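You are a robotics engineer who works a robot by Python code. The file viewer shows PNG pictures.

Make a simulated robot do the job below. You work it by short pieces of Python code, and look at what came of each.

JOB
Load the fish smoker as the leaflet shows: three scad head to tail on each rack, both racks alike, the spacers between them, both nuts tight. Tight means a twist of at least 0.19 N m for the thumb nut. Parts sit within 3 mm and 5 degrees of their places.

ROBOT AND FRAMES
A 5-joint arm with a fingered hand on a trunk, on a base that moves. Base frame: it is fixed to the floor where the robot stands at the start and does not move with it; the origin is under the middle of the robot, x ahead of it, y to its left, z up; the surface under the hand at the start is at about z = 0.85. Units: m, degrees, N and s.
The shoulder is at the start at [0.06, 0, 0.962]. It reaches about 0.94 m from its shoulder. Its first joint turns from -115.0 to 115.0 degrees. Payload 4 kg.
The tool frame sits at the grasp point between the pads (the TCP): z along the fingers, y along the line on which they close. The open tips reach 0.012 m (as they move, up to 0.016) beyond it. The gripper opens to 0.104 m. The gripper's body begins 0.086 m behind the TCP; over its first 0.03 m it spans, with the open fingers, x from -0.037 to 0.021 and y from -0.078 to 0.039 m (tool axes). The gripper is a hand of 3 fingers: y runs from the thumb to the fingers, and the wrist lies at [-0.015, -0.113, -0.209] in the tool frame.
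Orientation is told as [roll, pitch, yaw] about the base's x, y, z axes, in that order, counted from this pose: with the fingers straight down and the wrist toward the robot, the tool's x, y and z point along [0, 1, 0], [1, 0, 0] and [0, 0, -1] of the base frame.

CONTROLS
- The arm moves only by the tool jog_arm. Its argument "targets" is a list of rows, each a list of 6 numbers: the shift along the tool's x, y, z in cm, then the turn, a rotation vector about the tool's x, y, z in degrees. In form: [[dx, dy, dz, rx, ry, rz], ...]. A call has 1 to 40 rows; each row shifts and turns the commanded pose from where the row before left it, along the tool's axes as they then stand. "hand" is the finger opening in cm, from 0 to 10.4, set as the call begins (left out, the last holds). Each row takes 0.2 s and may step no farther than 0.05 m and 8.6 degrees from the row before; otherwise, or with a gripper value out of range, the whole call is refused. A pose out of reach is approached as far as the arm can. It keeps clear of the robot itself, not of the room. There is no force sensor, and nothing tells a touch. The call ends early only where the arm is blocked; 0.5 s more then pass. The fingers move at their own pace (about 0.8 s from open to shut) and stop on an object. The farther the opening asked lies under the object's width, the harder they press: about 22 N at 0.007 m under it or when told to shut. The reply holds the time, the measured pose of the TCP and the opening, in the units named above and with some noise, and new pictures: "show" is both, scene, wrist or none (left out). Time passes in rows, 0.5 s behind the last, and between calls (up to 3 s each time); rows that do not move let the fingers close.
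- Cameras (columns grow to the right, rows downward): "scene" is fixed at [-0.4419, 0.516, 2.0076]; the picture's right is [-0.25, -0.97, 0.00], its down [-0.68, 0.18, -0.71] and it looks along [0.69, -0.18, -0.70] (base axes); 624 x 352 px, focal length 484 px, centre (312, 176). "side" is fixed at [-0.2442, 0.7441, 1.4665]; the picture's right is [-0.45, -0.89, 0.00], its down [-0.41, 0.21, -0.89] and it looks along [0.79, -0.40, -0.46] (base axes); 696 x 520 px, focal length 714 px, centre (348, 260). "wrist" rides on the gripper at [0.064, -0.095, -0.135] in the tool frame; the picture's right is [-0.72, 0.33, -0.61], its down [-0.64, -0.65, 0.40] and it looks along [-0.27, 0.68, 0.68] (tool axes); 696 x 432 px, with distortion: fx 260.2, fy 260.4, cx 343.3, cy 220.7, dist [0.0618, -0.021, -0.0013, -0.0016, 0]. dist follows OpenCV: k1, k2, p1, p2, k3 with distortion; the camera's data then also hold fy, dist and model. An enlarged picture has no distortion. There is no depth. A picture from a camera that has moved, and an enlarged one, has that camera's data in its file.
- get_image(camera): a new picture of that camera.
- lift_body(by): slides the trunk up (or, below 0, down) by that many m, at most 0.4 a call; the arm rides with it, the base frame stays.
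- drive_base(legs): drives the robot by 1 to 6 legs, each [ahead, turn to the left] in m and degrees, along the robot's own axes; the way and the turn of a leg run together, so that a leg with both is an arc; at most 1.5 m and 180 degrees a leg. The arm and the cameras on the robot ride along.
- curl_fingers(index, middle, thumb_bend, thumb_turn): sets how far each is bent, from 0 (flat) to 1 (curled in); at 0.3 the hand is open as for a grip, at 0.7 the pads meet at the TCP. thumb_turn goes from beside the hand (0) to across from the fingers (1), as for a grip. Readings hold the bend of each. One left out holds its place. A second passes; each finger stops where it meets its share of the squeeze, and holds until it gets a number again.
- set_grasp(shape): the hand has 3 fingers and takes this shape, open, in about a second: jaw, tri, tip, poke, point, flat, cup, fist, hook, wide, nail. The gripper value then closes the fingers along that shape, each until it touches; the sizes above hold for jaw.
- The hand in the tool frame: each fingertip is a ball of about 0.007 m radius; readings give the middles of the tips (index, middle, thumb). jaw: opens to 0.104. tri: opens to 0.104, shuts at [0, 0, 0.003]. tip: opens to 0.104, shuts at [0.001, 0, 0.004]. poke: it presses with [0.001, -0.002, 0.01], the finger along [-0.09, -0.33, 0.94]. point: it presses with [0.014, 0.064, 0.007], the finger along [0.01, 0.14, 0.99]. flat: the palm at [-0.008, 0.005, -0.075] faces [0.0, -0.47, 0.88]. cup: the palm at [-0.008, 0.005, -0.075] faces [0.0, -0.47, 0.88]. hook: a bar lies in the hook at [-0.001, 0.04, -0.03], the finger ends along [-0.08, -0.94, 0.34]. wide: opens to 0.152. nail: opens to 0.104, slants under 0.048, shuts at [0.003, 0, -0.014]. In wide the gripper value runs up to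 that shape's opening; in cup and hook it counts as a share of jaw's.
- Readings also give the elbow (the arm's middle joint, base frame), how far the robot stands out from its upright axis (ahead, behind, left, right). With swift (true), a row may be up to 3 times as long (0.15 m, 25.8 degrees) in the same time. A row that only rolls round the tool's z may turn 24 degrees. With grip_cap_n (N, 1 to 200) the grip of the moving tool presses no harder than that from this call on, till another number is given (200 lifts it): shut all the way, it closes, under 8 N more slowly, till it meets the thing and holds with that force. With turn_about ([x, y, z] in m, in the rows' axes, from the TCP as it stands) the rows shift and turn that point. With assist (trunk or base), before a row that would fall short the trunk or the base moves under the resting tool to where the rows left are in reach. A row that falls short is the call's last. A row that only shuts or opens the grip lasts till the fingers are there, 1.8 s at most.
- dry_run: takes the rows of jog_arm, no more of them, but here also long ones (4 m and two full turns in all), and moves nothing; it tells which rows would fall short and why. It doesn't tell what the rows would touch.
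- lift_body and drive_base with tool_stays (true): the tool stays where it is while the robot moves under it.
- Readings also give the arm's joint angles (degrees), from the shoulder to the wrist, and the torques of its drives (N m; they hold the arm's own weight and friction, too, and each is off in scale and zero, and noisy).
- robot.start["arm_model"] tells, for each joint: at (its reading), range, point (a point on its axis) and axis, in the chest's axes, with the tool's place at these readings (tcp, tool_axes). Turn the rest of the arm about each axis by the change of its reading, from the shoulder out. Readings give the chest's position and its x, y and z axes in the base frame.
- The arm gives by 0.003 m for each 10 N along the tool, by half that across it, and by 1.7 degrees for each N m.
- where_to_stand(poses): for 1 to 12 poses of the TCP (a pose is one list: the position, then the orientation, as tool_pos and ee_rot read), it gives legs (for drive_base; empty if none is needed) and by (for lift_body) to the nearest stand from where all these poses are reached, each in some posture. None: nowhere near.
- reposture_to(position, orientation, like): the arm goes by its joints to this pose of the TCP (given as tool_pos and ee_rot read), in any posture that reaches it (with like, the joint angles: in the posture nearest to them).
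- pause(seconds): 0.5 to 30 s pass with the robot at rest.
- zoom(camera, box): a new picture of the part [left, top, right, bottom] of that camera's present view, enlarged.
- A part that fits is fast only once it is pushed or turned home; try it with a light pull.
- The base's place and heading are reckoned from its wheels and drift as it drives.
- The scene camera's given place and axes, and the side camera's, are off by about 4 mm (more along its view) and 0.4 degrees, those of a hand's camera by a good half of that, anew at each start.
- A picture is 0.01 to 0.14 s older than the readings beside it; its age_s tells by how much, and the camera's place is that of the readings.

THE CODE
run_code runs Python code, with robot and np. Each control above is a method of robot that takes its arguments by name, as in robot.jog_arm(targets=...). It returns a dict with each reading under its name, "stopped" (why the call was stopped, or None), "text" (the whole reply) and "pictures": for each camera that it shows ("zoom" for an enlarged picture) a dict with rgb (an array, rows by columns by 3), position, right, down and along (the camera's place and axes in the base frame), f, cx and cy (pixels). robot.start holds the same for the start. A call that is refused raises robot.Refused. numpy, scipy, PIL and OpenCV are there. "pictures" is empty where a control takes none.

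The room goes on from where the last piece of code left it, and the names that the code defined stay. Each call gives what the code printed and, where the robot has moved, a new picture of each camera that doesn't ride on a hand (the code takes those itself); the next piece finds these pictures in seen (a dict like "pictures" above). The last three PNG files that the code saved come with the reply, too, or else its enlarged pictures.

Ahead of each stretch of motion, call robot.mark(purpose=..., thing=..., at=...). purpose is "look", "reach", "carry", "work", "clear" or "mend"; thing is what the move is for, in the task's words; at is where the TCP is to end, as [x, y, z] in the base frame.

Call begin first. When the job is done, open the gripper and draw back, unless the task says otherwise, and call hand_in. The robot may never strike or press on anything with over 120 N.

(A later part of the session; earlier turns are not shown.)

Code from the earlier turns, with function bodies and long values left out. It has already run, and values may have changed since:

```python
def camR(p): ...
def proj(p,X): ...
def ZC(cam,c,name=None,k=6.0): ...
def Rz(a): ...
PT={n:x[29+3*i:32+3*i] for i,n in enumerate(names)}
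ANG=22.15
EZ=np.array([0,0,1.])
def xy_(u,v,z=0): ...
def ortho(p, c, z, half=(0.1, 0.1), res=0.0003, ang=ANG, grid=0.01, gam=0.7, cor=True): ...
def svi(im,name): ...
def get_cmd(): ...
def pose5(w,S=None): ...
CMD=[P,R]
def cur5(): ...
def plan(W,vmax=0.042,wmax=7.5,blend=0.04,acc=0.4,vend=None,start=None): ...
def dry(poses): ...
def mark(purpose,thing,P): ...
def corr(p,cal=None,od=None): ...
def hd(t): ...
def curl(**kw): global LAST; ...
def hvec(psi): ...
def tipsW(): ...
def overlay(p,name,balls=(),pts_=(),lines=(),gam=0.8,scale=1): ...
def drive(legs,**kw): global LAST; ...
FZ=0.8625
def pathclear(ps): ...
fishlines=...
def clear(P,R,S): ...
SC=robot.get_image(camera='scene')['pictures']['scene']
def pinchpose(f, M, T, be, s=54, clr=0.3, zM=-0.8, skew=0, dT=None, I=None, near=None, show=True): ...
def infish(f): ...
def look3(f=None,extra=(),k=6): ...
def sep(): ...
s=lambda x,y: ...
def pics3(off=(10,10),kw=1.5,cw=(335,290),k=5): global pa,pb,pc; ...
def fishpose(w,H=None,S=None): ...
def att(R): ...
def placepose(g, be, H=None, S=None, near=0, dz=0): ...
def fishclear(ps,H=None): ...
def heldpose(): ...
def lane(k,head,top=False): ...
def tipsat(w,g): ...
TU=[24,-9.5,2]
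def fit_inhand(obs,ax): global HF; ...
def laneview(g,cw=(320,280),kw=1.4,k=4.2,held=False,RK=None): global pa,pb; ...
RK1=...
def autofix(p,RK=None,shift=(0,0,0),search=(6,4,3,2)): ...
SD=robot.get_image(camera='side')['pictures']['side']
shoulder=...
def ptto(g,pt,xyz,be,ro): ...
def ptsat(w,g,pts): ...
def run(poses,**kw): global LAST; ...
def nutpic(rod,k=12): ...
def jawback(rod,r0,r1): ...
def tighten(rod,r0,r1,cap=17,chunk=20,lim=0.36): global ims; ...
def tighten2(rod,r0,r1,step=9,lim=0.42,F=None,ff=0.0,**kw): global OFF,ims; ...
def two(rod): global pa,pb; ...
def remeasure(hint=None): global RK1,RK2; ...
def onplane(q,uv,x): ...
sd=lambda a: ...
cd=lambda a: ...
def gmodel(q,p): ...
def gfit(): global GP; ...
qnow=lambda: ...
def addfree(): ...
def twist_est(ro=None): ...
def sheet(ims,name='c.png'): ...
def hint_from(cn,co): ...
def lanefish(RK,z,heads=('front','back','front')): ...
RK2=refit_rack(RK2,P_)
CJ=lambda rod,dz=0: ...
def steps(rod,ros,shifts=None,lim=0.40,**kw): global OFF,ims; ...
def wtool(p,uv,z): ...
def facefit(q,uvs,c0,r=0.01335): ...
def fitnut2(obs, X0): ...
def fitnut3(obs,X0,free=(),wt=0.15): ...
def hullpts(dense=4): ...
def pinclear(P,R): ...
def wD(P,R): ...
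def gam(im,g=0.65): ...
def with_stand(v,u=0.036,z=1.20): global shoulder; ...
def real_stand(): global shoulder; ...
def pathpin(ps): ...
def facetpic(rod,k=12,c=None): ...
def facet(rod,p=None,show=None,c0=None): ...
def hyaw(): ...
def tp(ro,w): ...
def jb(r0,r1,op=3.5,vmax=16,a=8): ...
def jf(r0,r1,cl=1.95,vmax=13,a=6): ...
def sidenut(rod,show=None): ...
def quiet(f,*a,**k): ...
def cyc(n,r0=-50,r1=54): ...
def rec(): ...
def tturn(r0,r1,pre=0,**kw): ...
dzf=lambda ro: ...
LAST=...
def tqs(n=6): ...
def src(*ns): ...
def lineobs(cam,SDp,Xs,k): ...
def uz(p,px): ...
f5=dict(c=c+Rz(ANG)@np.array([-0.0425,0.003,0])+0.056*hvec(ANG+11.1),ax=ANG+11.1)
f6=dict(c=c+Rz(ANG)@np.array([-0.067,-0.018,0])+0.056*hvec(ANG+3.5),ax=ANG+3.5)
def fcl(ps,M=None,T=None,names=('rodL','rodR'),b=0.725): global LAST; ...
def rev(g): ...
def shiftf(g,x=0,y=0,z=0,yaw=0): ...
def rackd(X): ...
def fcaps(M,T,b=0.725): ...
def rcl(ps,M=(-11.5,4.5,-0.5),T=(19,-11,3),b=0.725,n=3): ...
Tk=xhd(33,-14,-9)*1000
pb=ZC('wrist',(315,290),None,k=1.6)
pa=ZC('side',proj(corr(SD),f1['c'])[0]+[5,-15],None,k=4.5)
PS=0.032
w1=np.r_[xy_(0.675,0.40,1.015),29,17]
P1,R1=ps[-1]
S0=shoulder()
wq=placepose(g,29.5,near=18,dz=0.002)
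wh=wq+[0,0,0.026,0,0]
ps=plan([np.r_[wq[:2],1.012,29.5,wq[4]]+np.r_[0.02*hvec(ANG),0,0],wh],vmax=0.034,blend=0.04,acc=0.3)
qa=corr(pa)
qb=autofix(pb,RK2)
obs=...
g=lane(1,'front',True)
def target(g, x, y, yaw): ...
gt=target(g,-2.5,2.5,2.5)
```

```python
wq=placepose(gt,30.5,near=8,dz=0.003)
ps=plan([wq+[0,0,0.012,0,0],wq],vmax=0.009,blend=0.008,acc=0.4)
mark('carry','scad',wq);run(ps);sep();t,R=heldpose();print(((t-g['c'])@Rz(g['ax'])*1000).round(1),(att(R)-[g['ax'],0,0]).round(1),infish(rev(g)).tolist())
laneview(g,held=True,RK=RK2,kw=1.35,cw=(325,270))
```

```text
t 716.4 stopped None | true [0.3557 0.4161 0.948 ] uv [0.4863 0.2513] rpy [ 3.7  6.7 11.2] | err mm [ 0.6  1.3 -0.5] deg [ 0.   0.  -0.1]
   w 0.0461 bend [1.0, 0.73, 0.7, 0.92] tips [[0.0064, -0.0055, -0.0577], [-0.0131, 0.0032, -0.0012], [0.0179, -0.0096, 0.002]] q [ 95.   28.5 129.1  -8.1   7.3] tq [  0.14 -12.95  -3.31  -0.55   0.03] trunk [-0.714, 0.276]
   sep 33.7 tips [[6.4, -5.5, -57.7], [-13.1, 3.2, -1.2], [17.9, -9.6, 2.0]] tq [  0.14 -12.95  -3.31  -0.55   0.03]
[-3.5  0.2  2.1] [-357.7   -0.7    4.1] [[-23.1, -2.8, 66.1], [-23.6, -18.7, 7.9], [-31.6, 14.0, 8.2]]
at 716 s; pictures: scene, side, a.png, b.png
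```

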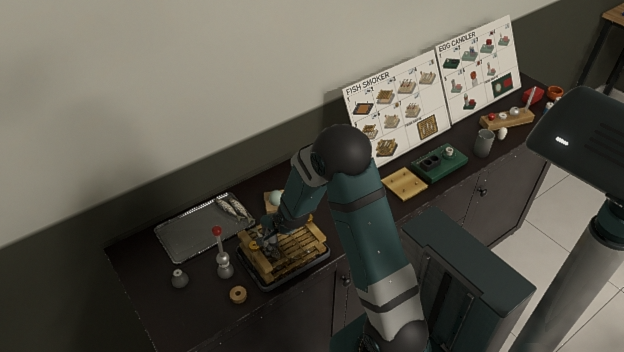

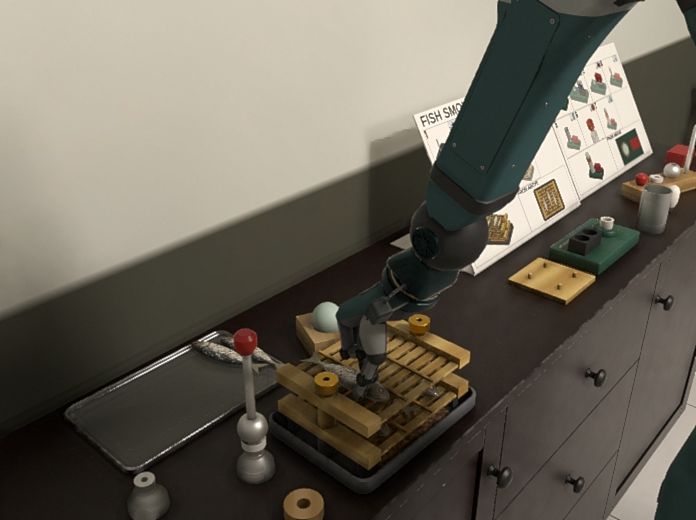

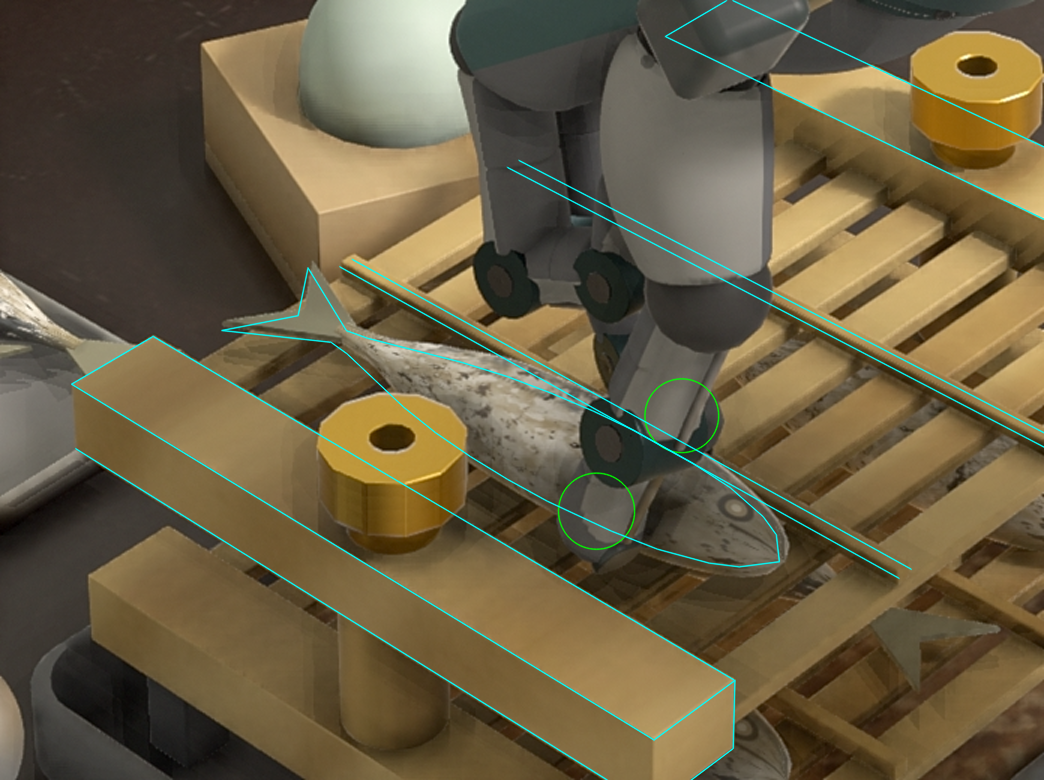

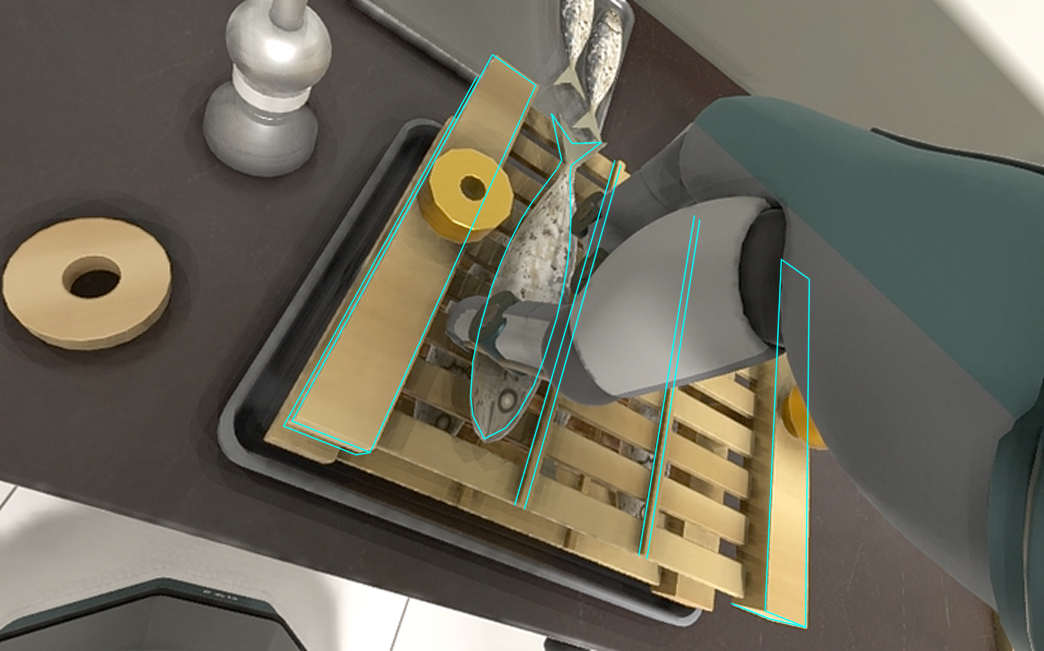

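```python
mark('clear','scad',wq);curl(thumb_bend=0.68,thumb_turn=0.77);sep();print(infish(rev(g)).tolist())
laneview(g,RK=RK2,kw=1.35,cw=(325,270))
```

```text
bend [1.0, 0.74, 0.37, 0.8] w 0.048 stopped None tips [[0.0064, -0.0055, -0.0577], [-0.0114, -0.0011, -0.0039], [0.0295, -0.0129, 0.0]]
   x,h,d [[6.4, 30.3, -49.4], [-11.4, 1.5, -3.8], [29.5, -10.3, -7.8]]
   sep 42.7 tips [[6.4, -5.5, -57.7], [-11.4, -1.1, -3.9], [29.5, -12.9, 0.0]] tq [  0.02 -12.53  -3.6   -0.43   0.15]
[[-23.1, -2.9, 66.5], [-27.3, -16.7, 11.6], [-32.8, 25.7, 11.7]]
at 718 s; pictures: scene, side, a.png, b.png
```

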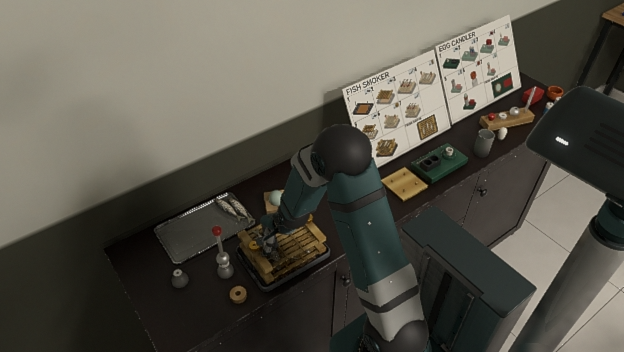

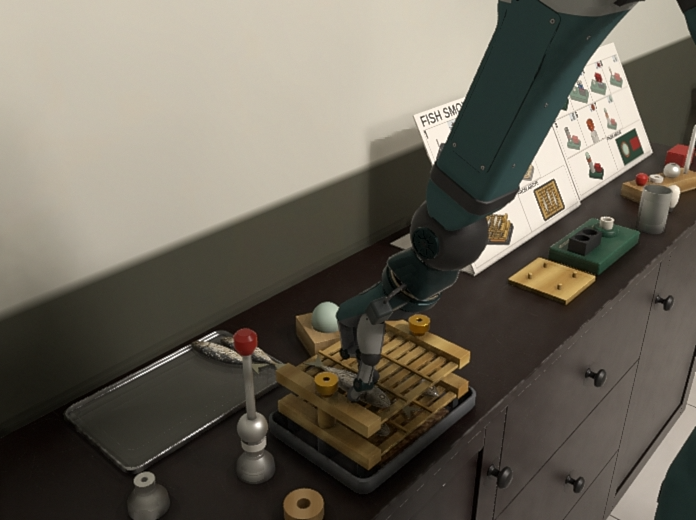

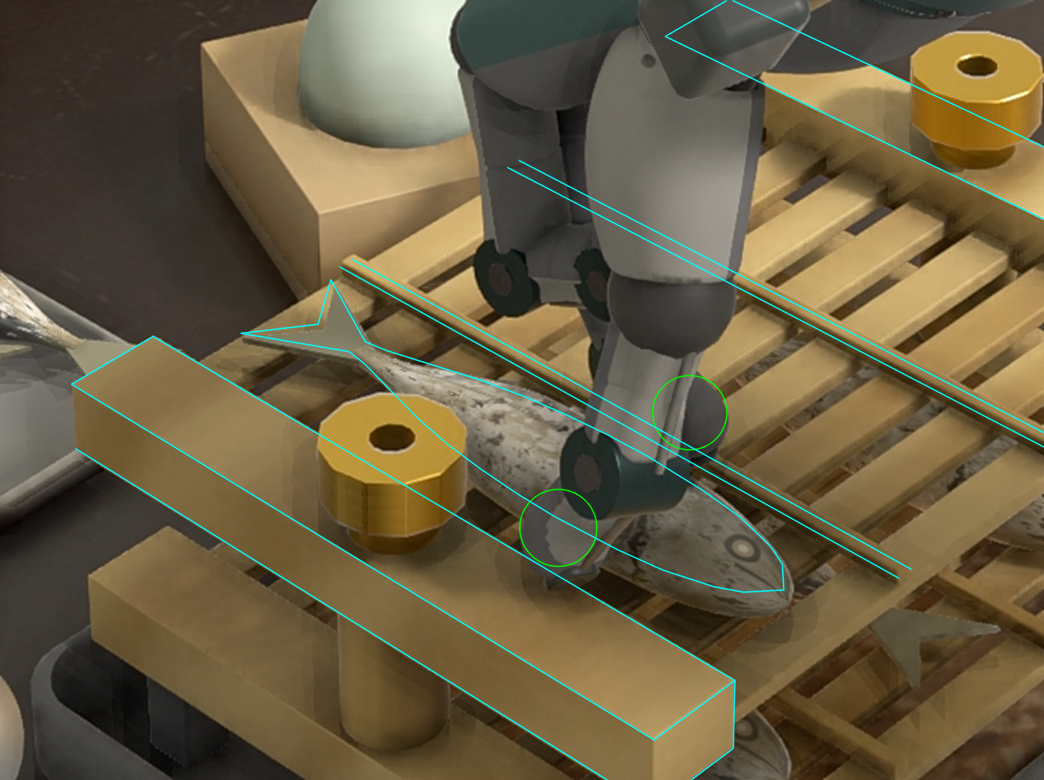

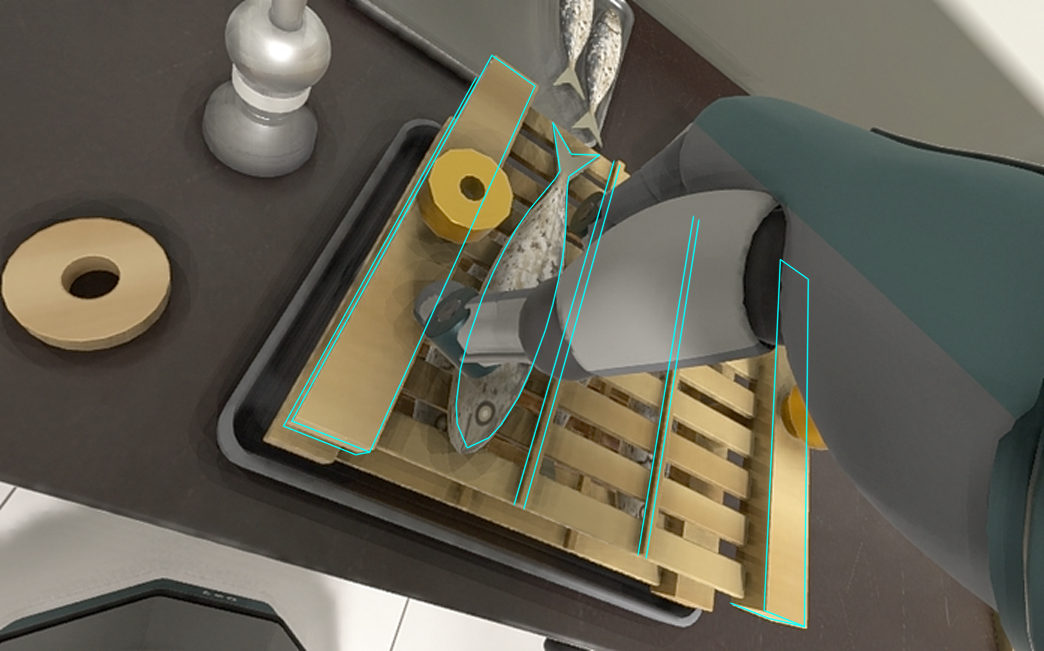

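```python
def endviews(g,cams=('side','wrist'),RK=None,half=0.016,res=0.0001):
    RK=RK or RK2;rows=[]
    for cam in cams:
        row=[]
        if cam=='wrist':
            pw=ZC('wrist',(325,270),None,k=1.35);qw=autofix(pw,RK);q0=corr(pw)
        for x in (0.065,-0.060):
            X=g['c']+x*hvec(g['ax'])
            if cam=='wrist':
                p=ZC('wrist',proj(corr(robot.get_image(camera='wrist')['pictures']['wrist']|{'cam':'wrist'}),X)[0],None,k=5);q=dict(corr(p))
                Q=camR(qw)@camR(q0).T;q['position']=qw['position']+Q@(q['position']-q0['position'])
                for k in ('right','down','along'): q[k]=Q@q[k]
            else: p=ZC(cam,proj(corr(SD if cam=='side' else SC),X)[0],None,k=12 if cam=='side' else 14);q=corr(p)
            row.append(ortho(q,X,g['c'][2]+(0.0008 if x<0 else 0),half=(half,half+0.002),res=res,ang=g['ax'],grid=0.005,gam=0.6,cor=False))
        rows.append(np.vstack(row))
    svi(np.hstack(rows),'e.png')
endviews(g,cams=('side','wrist'))
```

```text
edges 150 median 0.65 t [0.3941 0.383  0.9258] yaw,far-down,left-up [19.49  0.    0.  ]
apparent rack shift uvz [0.1 0.6 0. ]
at 718 s; pictures: e.png
```

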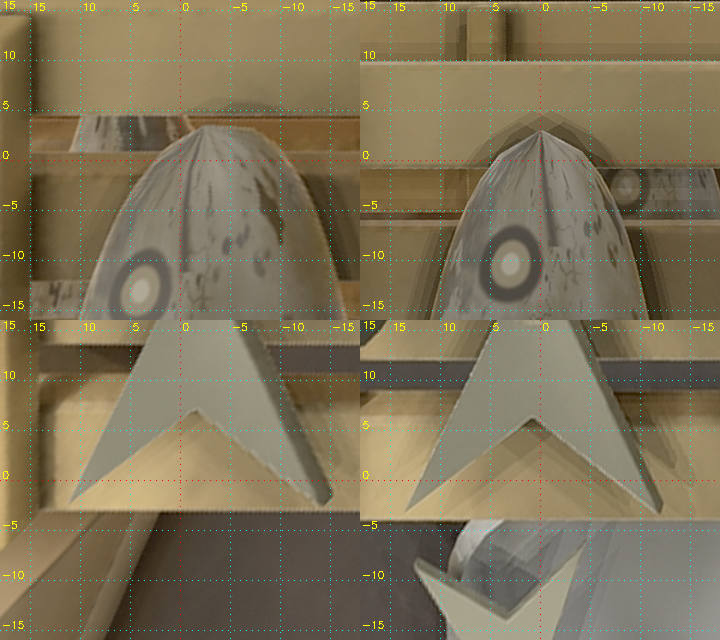

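```python
print('rods mid in rack frame',(((PT['rodL']+PT['rodR'])/2-RK2[0])@RK2[1]*1000).round(1),'lower rack',((RK1[0]-RK2[0])@RK2[1]*1000).round(1),att(RK1[1]))
gb=rev(g);Tn=np.array(LAST['fingertips'][2]);w0=cur5();be,ro=w0[3:]
wa=ptto(gb,Tn,(-36,25,21),be,ro);wb=ptto(gb,Tn,(-78,2,20),be,ro);wc=ptto(gb,Tn,(-79,0,2.5),be,ro)
ps=plan([wa,wb,wc],vmax=0.016,blend=0.008,acc=0.5);tt=np.array(LAST['fingertips'])*1000;print(len(ps),rcl(ps,M=tt[1],T=tt[2],b=0.74));pathclear(ps)
for P,R in ps: print(((P+tt[1:]/1000@R.T-gb['c'])@Rz(gb['ax'])*1000).round(0).tolist())
```

```text
rods mid in rack frame [-1.4  0.  29.1] lower rack [ -2.2   0.6 -45.6] [19.8911 -0.0347  0.0084]
7 [('Tball', 'rail', np.float64(6.5)), ('Mball', 'div', np.float64(10.6)), ('Tball', 'rodL', np.float64(13.7))]
clearance (0.043, 'thumb', 'rodL', 'D', 0.365, 'q6', -2) max D 0.365 q6 -8 -2
[[-29.0, -18.0, 15.0], [-35.0, 25.0, 16.0]]
[[-36.0, -21.0, 21.0], [-42.0, 22.0, 21.0]]
[[-50.0, -27.0, 20.0], [-54.0, 15.0, 21.0]]
[[-63.0, -34.0, 20.0], [-66.0, 8.0, 20.0]]
[[-75.0, -41.0, 16.0], [-77.0, 2.0, 17.0]]
[[-76.0, -42.0, 6.0], [-79.0, 0.0, 6.0]]
[[-76.0, -43.0, 2.0], [-79.0, 0.0, 2.0]]
at 718 s; pictures: none, as the robot has not moved
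```

```python
mark('reach','scad',wc);run(ps);print(infish(gb).tolist())
a,b=look3(g,k=7);overlay(a,'a.png',balls=tipsW()[1:],scale=1.5,gam=0.6);overlay(b,'b.png',balls=tipsW()[1:],scale=1.5,gam=0.6)
```

```text
t 719.4 stopped None | true [0.321  0.375  0.9385] uv [0.4387 0.2263] rpy [3.6 6.4 7.7] | err mm [ 1.8  0.  -0.7] deg [-0.  -0.3  0.2]
   w 0.0488 bend [1.0, 0.74, 0.35, 0.8] tips [[0.0064, -0.0055, -0.0577], [-0.0114, -0.0011, -0.0039], [0.029, -0.0165, 0.0003]] q [ 98.8  26.4 137.6 -14.7   7. ] tq [  0.4  -11.33  -3.52  -0.51  -0.01] trunk [-0.714, 0.276]
[[-69.8, -29.6, 56.6], [-74.6, -43.2, 1.7], [-81.1, -0.3, 1.8]]
at 719 s; pictures: scene, side, a.png, b.png
```

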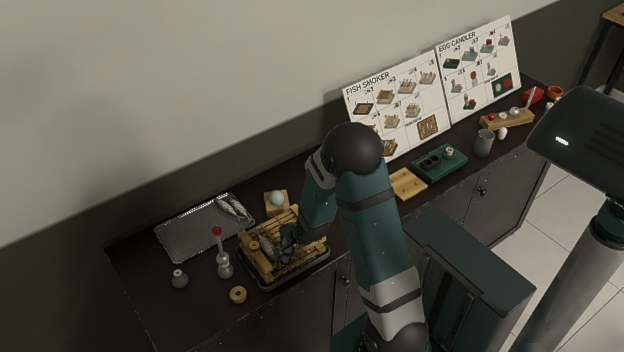

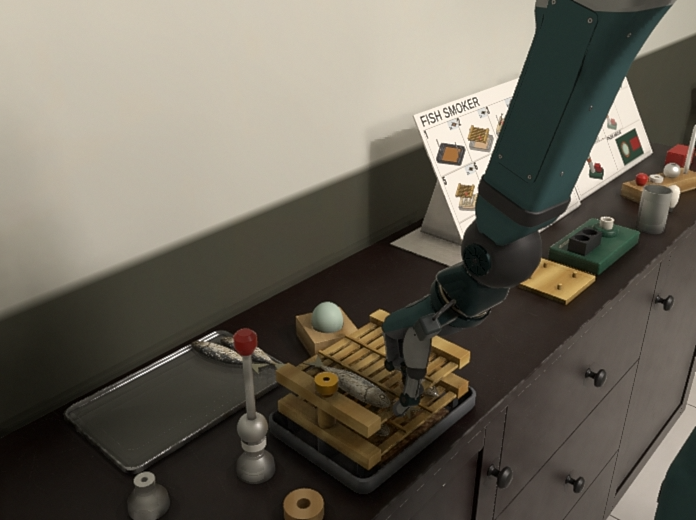

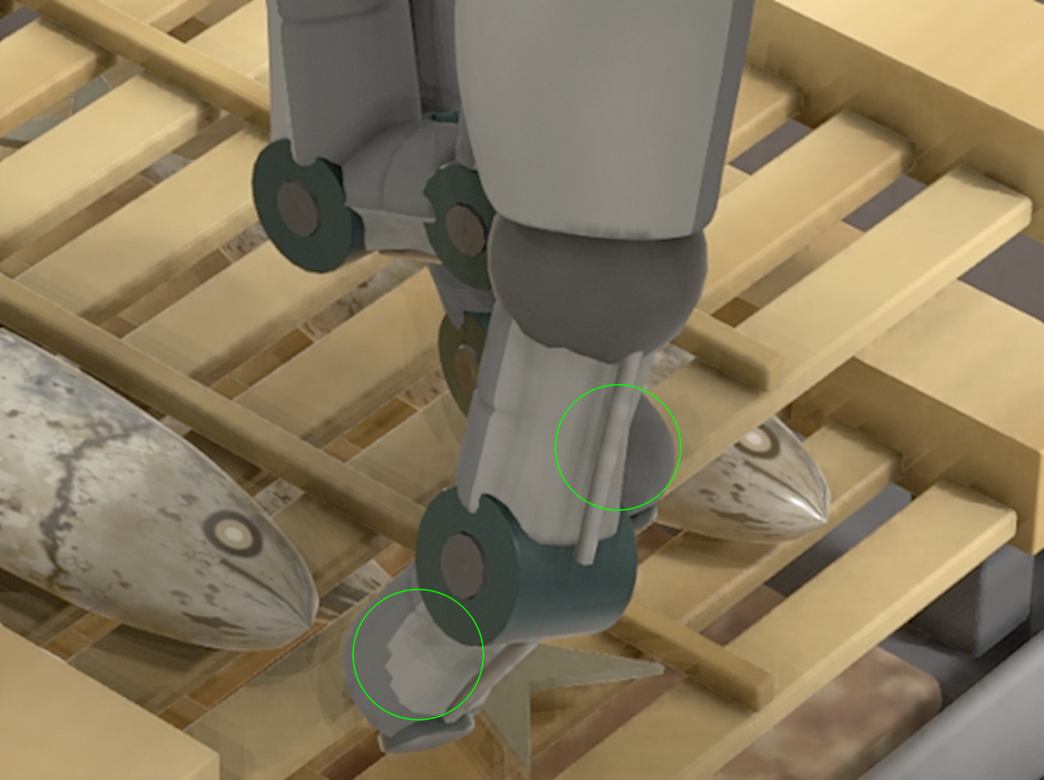

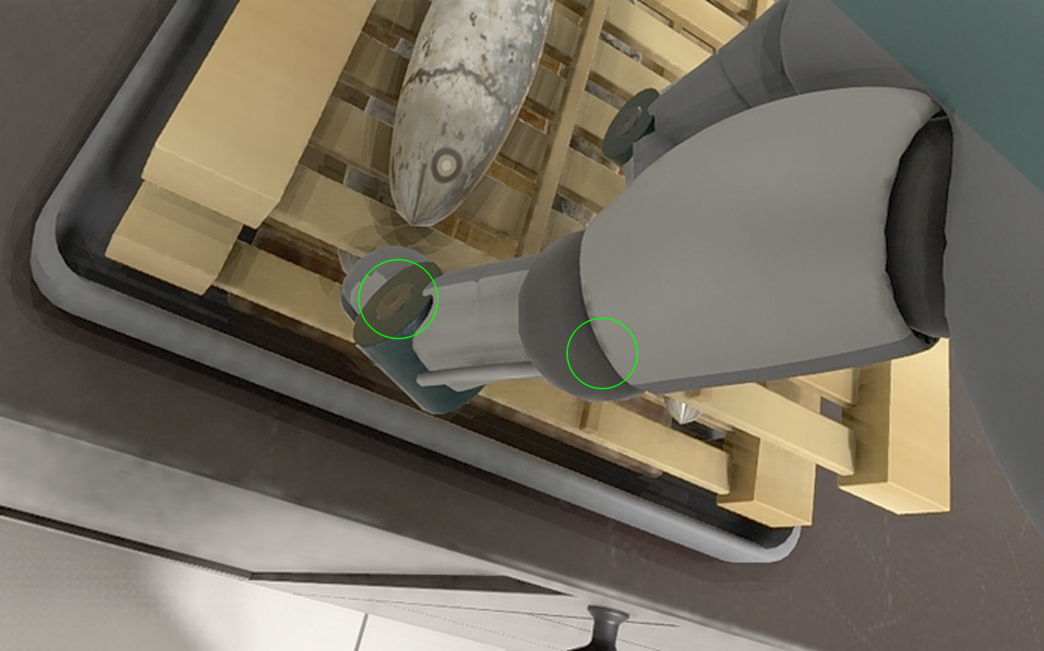

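```python
w0=cur5();w1=w0+np.r_[0.0063*hvec(gb['ax']),0,0]
ps=[pose5(w0+(w1-w0)*f) for f in (0.45,0.8,1.0)]
mark('work','scad',w1);run(ps);print(infish(gb).tolist())
endviews(g)
```

```text
t 720.3 stopped None | true [0.3248 0.3779 0.9386] uv [0.4433 0.2276] rpy [3.7 6.5 7.6] | err mm [-0.4  0.8 -0.6] deg [ 0.1 -0.2  0. ]
   w 0.0488 bend [1.0, 0.74, 0.35, 0.8] tips [[0.0064, -0.0055, -0.0577], [-0.0114, -0.0011, -0.0039], [0.029, -0.0165, 0.0003]] q [ 98.7  26.8 136.6 -14.1   7.1] tq [ -0.01 -11.33  -3.38  -0.45   0.12] trunk [-0.714, 0.276]
[[-65.2, -28.2, 56.7], [-70.1, -41.8, 1.8], [-76.5, 1.2, 1.9]]
edges 161 median 0.45 t [0.3966 0.3807 0.9258] yaw,far-down,left-up [19.52  0.    0.  ]
apparent rack shift uvz [ 1.5 -2.5  0. ]
at 720 s; pictures: scene, side, e.png
```

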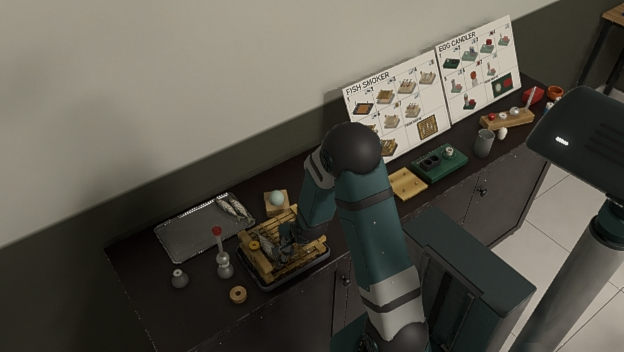

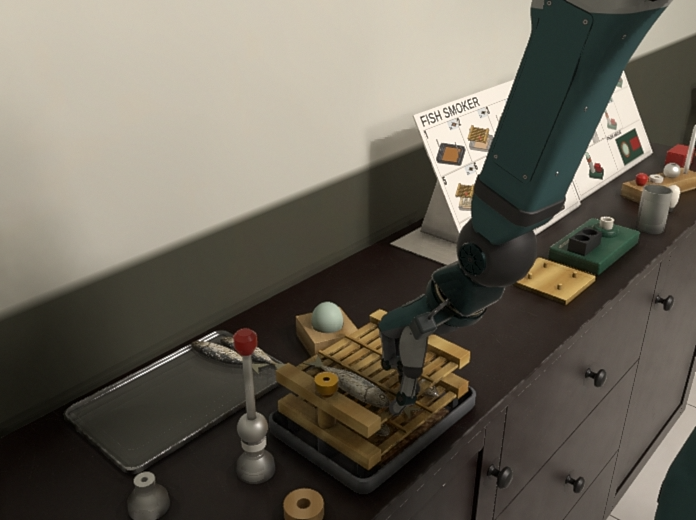

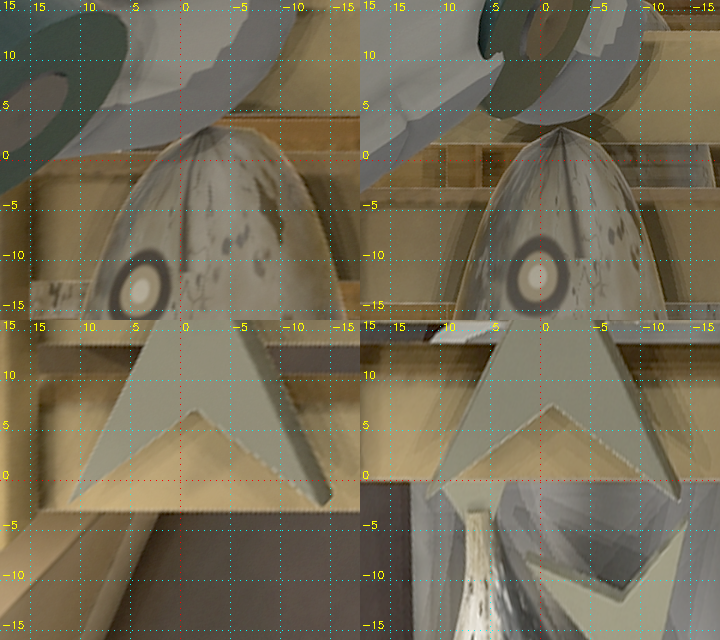

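```python
w0=cur5();w1=w0+np.r_[0.0032*hvec(gb['ax'])-0.0005*hvec(gb['ax']+90),0,0]
ps=[pose5(w0+(w1-w0)*f) for f in (0.6,1.0)]
mark('work','scad',w1);run(ps);print(infish(gb).tolist())
endviews(g)
```

```text
t 720.9 stopped None | true [0.3283 0.3782 0.9388] uv [0.4467 0.2265] rpy [3.6 6.6 7.5] | err mm [ 0.   0.5 -0.4] deg [-0.1 -0.1 -0. ]
   w 0.0488 bend [1.0, 0.74, 0.35, 0.8] tips [[0.0064, -0.0055, -0.0577], [-0.0114, -0.0011, -0.0039], [0.029, -0.0165, 0.0003]] q [ 98.8  27.1 136.  -13.8   7. ] tq [ -0.32 -11.16  -3.64  -0.38   0.14] trunk [-0.714, 0.276]
[[-61.6, -29.1, 56.9], [-66.6, -42.7, 2.0], [-73.0, 0.3, 2.1]]
edges 163 median 0.42 t [0.3961 0.3817 0.9258] yaw,far-down,left-up [19.56  0.    0.  ]
apparent rack shift uvz [ 1.4 -1.4  0. ]
at 721 s; pictures: scene, side, e.png
```

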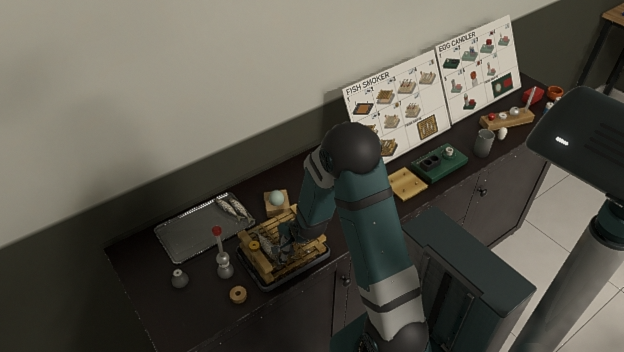

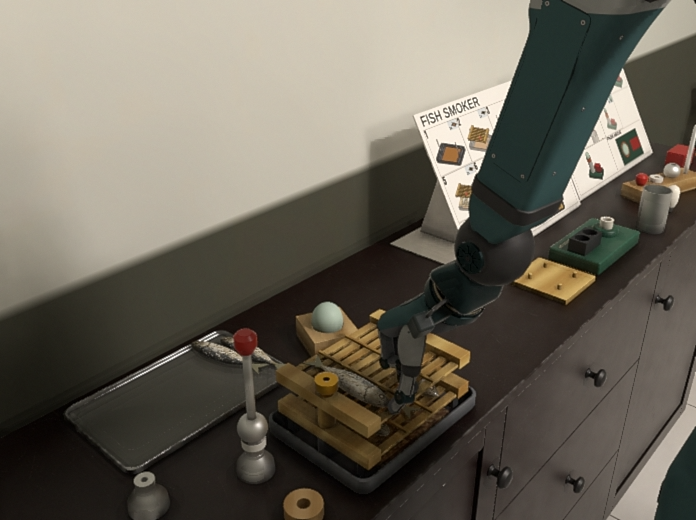

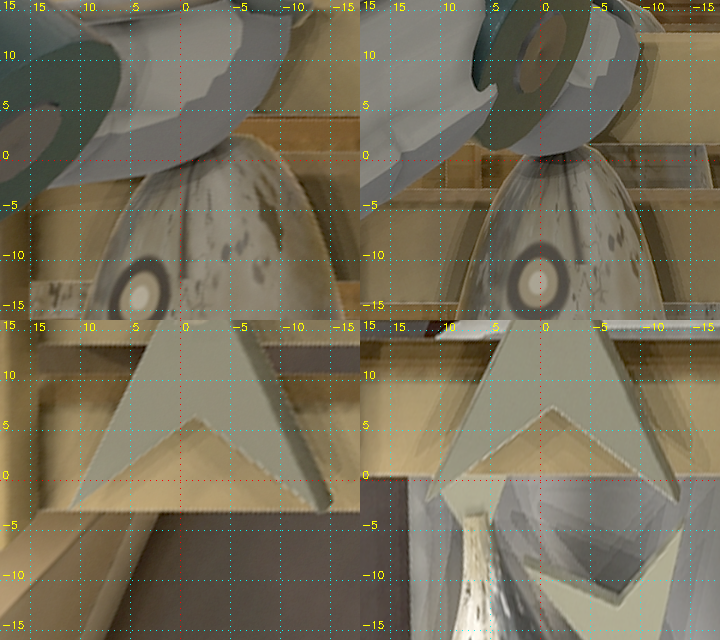

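```python
w0=cur5();w1=w0+np.r_[0.0021*hvec(gb['ax']),0,0]
ps=[pose5(w0+(w1-w0)*f) for f in (0.6,1.0)]
mark('work','scad',w1);run(ps);print(infish(gb).tolist())
endviews(g)
```

```text
t 721.5 stopped None | true [0.3305 0.3798 0.9393] uv [0.4493 0.2271] rpy [3.6 6.5 7.5] | err mm [0.2 1.3 0.1] deg [-0.  -0.2 -0.1]
   w 0.0489 bend [1.0, 0.74, 0.35, 0.8] tips [[0.0064, -0.0055, -0.0577], [-0.0114, -0.0011, -0.0039], [0.029, -0.0165, 0.0003]] q [ 98.7  27.3 135.6 -13.7   7.1] tq [  0.28 -11.31  -3.73  -0.39   0.05] trunk [-0.714, 0.276]
[[-59.2, -28.3, 57.4], [-64.1, -42.0, 2.5], [-70.5, 1.0, 2.6]]
edges 164 median 0.44 t [0.396  0.382  0.9258] yaw,far-down,left-up [19.54  0.    0.  ]
apparent rack shift uvz [ 1.5 -1.1  0. ]
at 721 s; pictures: scene, side, e.png
```

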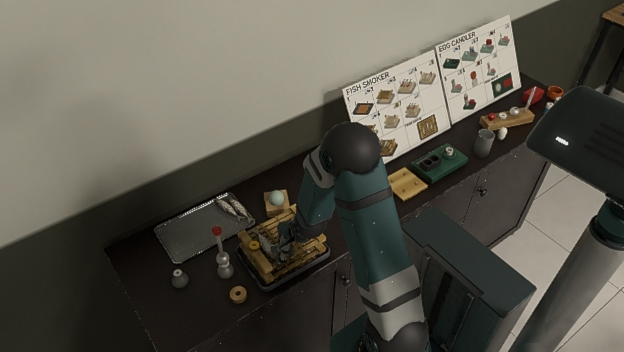

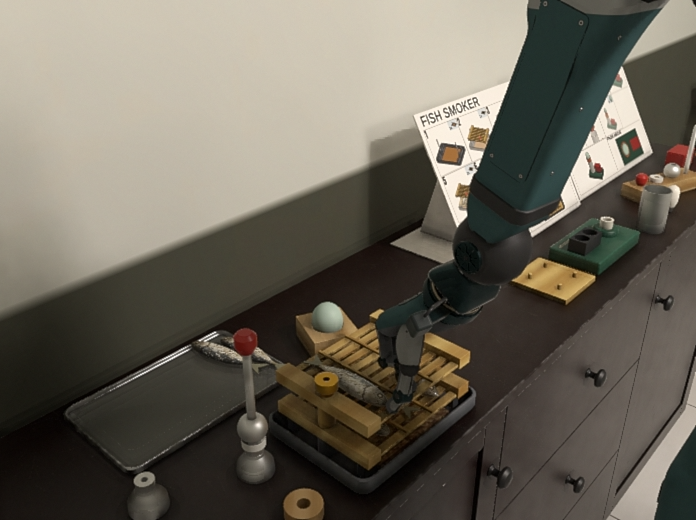

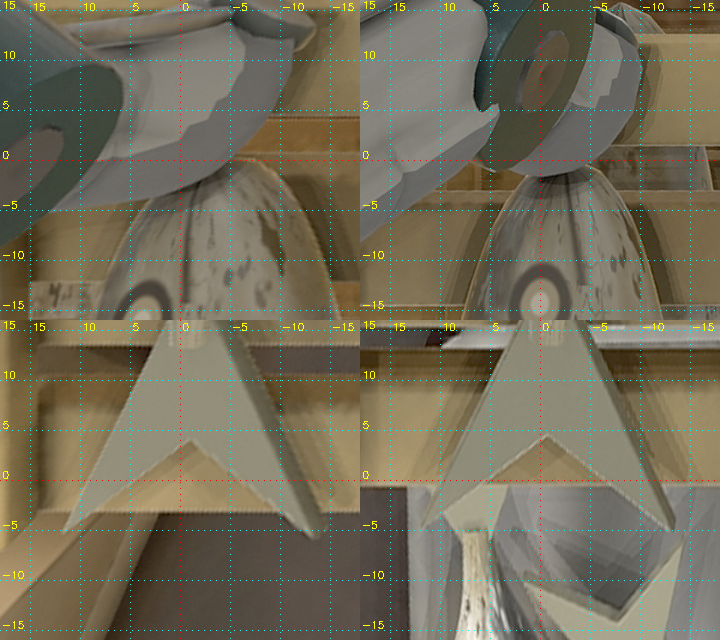

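```python
M=np.array(LAST['fingertips'][1])*1000
wp=pinchpose(f5,M,TU,28,s=35,clr=-0.8,zM=1.2,skew=6);print(ptsat(wp,f5,[LAST['fingertips'][2]]))
w0=cur5();wa=w0+np.r_[-0.005*hvec(gb['ax'])+0.006*EZ,0,0];wb=w0+np.r_[-0.004*hvec(gb['ax'])+0.05*EZ,0,0]
wc=np.r_[xy_(0.63,0.24,0.995),29,wp[4]];wd=wp+np.r_[-0.01*hvec(ANG)+0.075*EZ,0,0];wh=wp+[0,0,0.03,0,0]
ps=plan([wa,wb,wc,wd,wh],vmax=0.042,blend=0.03,acc=0.4);pathclear(ps);tt=np.array(LAST['fingertips'])*1000;print(rcl(ps,M=tt[1],T=tt[2],b=0.74))
for P,R in ps[:8]: print(((P+tt[1:]/1000@R.T-gb['c'])@Rz(gb['ax'])*1000).round(0).tolist())
dry(ps)
```

```text
w [ 0.6301  0.5234  0.8603 28.      6.9355] M [ 28.1 -18.7   1.2] T [31.9 17.9 -1.3] skew 6.0
[[27.4, 24.7, 1.8]]
clearance (0.069, 'thumb', 'rodL', 'D', 0.396, 'q6', 8) max D 0.676 q6 -6 40
[('Mball', 'div', np.float64(16.0)), ('Tball', 'rail', np.float64(20.1)), ('Tball', 'div', np.float64(20.9))]
[[-69.0, -43.0, 11.0], [-75.0, -0.0, 11.0]]
[[-69.0, -43.0, 35.0], [-75.0, -0.0, 35.0]]
[[-39.0, -40.0, 53.0], [-46.0, 3.0, 54.0]]
[[1.0, -35.0, 55.0], [-7.0, 7.0, 55.0]]
[[41.0, -31.0, 56.0], [32.0, 12.0, 56.0]]
[[80.0, -26.0, 57.0], [71.0, 16.0, 57.0]]
[[120.0, -22.0, 54.0], [110.0, 20.0, 55.0]]
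[[157.0, -19.0, 41.0], [147.0, 24.0, 42.0]]
13 rows: every row is in reach
at 721 s; pictures: scene, side
```

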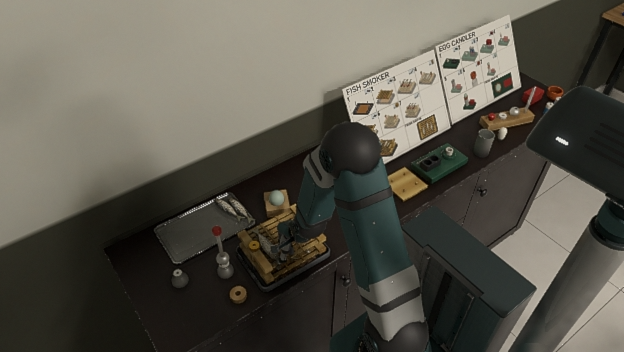

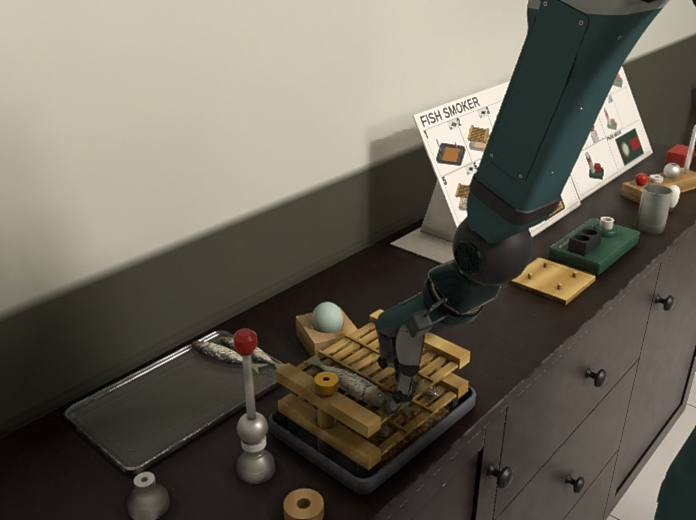

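```python
ps=[pose5(w0+np.r_[-0.004*hvec(gb['ax'])+0.001*EZ,0,0])]+ps
mark('reach','scad',wp);run(ps);print(hd(LAST['fingertips']).round(1).tolist(),infish(f5).tolist())
pb=ZC('wrist',(315,290),None,k=1.6);pa=ZC('side',proj(corr(SD),f5['c'])[0]+[0,-12],None,k=5)
L=fishlines(f5)+fishlines(f6)
overlay(pa,'a.png',balls=tipsW()[1:],lines=L,scale=1.5,gam=0.7);overlay(pb,'b.png',balls=tipsW()[1:],lines=L,scale=1.5,gam=0.7)
c=xy_(0.735,0.235,FZ);svi(ortho(pb,c,FZ,half=(0.09,0.06),res=0.0002),'c.png')
```

```text
t 724.6 stopped None | true [0.6301 0.5235 0.8899] uv [0.781  0.2473] rpy [ 3.2  9.5 13.2] | err mm [-0.   0.1 -0.4] deg [-0.2  0.3 -0. ]
   w 0.0488 bend [1.0, 0.74, 0.35, 0.8] tips [[0.0064, -0.0055, -0.0577], [-0.0114, -0.0011, -0.0039], [0.029, -0.0165, 0.0003]] q [93.2 76.3 41.3 34.6  6.8] tq [  0.59 -22.49  -6.68  -0.52   0.1 ] trunk [-0.714, 0.276]
[[6.4, 30.3, -49.4], [-11.4, 1.5, -3.8], [29.0, -13.4, -9.7]] [[37.6, -6.3, 85.5], [28.2, -18.6, 30.8], [27.5, 24.8, 31.4]]
at 725 s; pictures: scene, side, a.png, b.png, c.png
```

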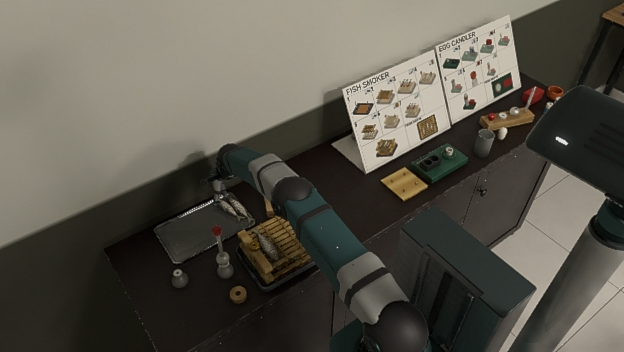

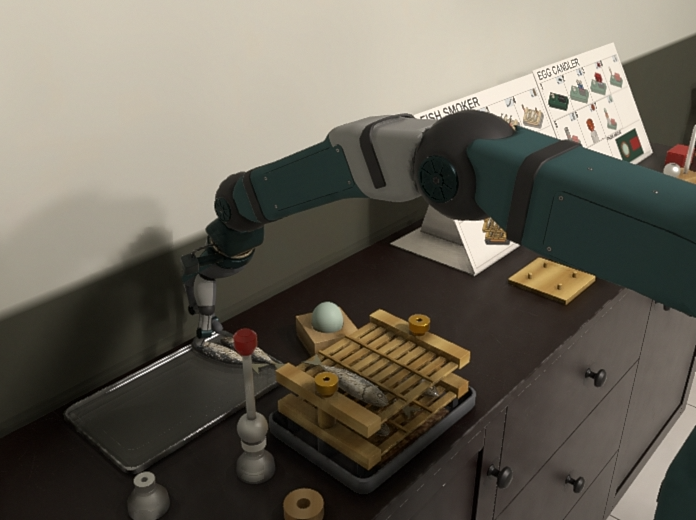

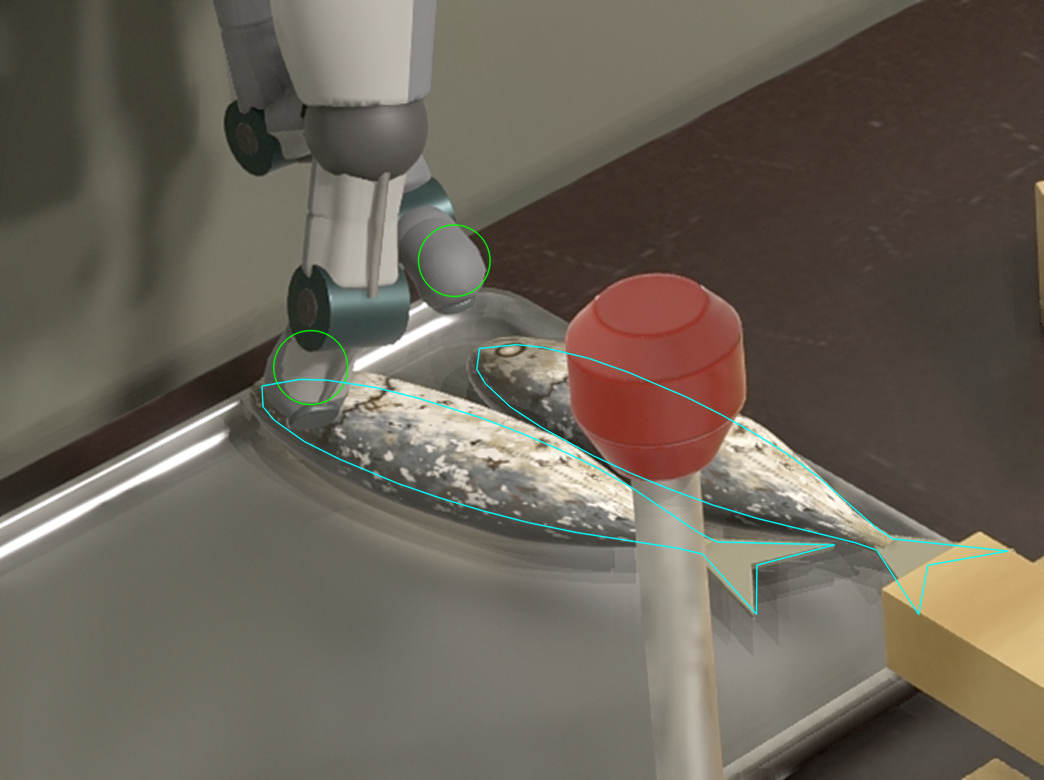

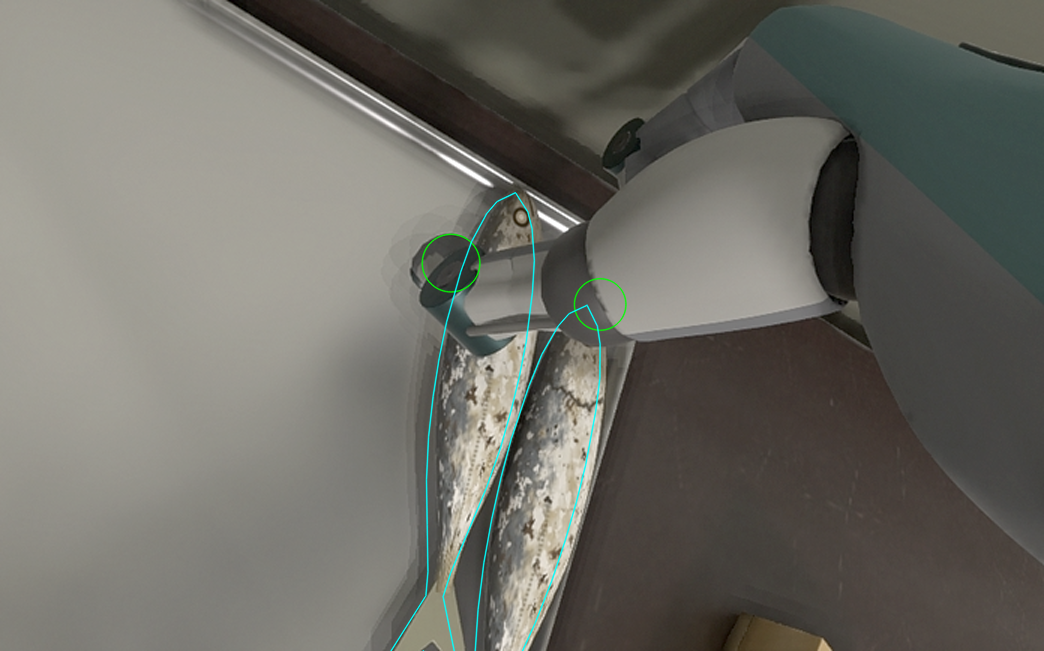

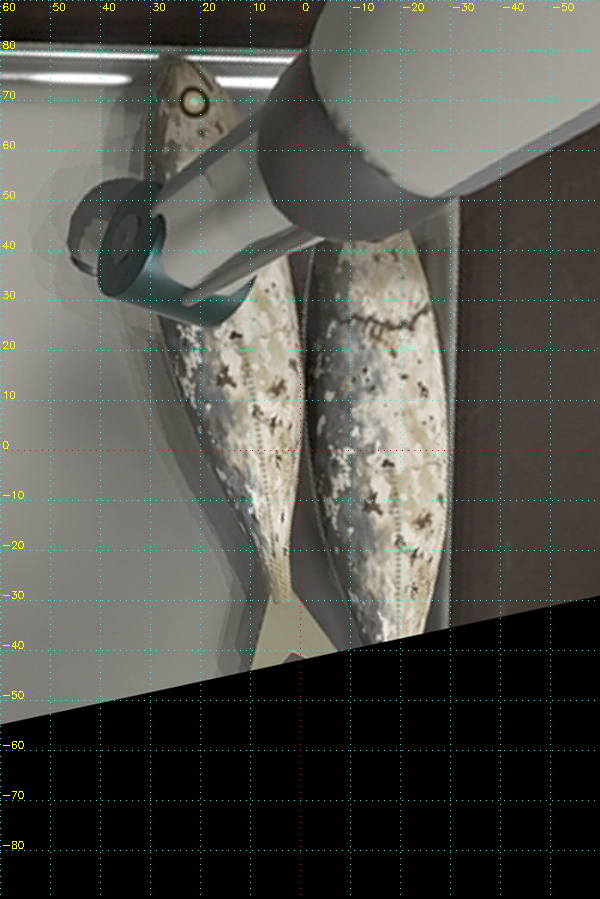

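```python
f5r=dict(c=f5['c']+Rz(ANG)@np.array([0.0012,-0.0013,0]),ax=f5['ax'])
wp=pinchpose(f5r,M,TU,28,s=34,clr=-0.9,zM=2.0,skew=7)
ps=plan([wp+[0,0,0.012,0,0],wp],vmax=0.009,blend=0.008)
mark('reach','scad',wp);run(ps,grip_cap_n=12);print(infish(f5r).tolist())
a,b=look3(f5,extra=fishlines(f6),k=7);overlay(a,'a.png',balls=tipsW()[1:],lines=L,scale=1.5,gam=0.6);overlay(b,'b.png',balls=tipsW()[1:],lines=fishlines(f5r),scale=1.5,gam=0.6)
```

```text
w [ 0.6324  0.5232  0.8612 28.      7.9378] M [ 28.8 -18.6   2. ] T [33.2 17.9 -0.2] skew 7.0
t 726.2 stopped None | true [0.6331 0.5235 0.861 ] uv [0.7838 0.2462] rpy [ 3.7  9.4 12.5] | err mm [ 0.7  0.3 -0.2] deg [-0.1  0.2  0.2]
   w 0.0488 bend [1.0, 0.74, 0.35, 0.8] tips [[0.0064, -0.0055, -0.0577], [-0.0114, -0.0011, -0.0039], [0.029, -0.0165, 0.0003]] q [93.3 80.9 37.  34.2  7.8] tq [  0.06 -22.23  -6.24  -0.49   0.1 ] trunk [-0.714, 0.276]
[[38.9, -7.0, 56.6], [29.6, -18.7, 1.8], [29.5, 24.7, 2.7]]
at 726 s; pictures: scene, side, a.png, b.png
```

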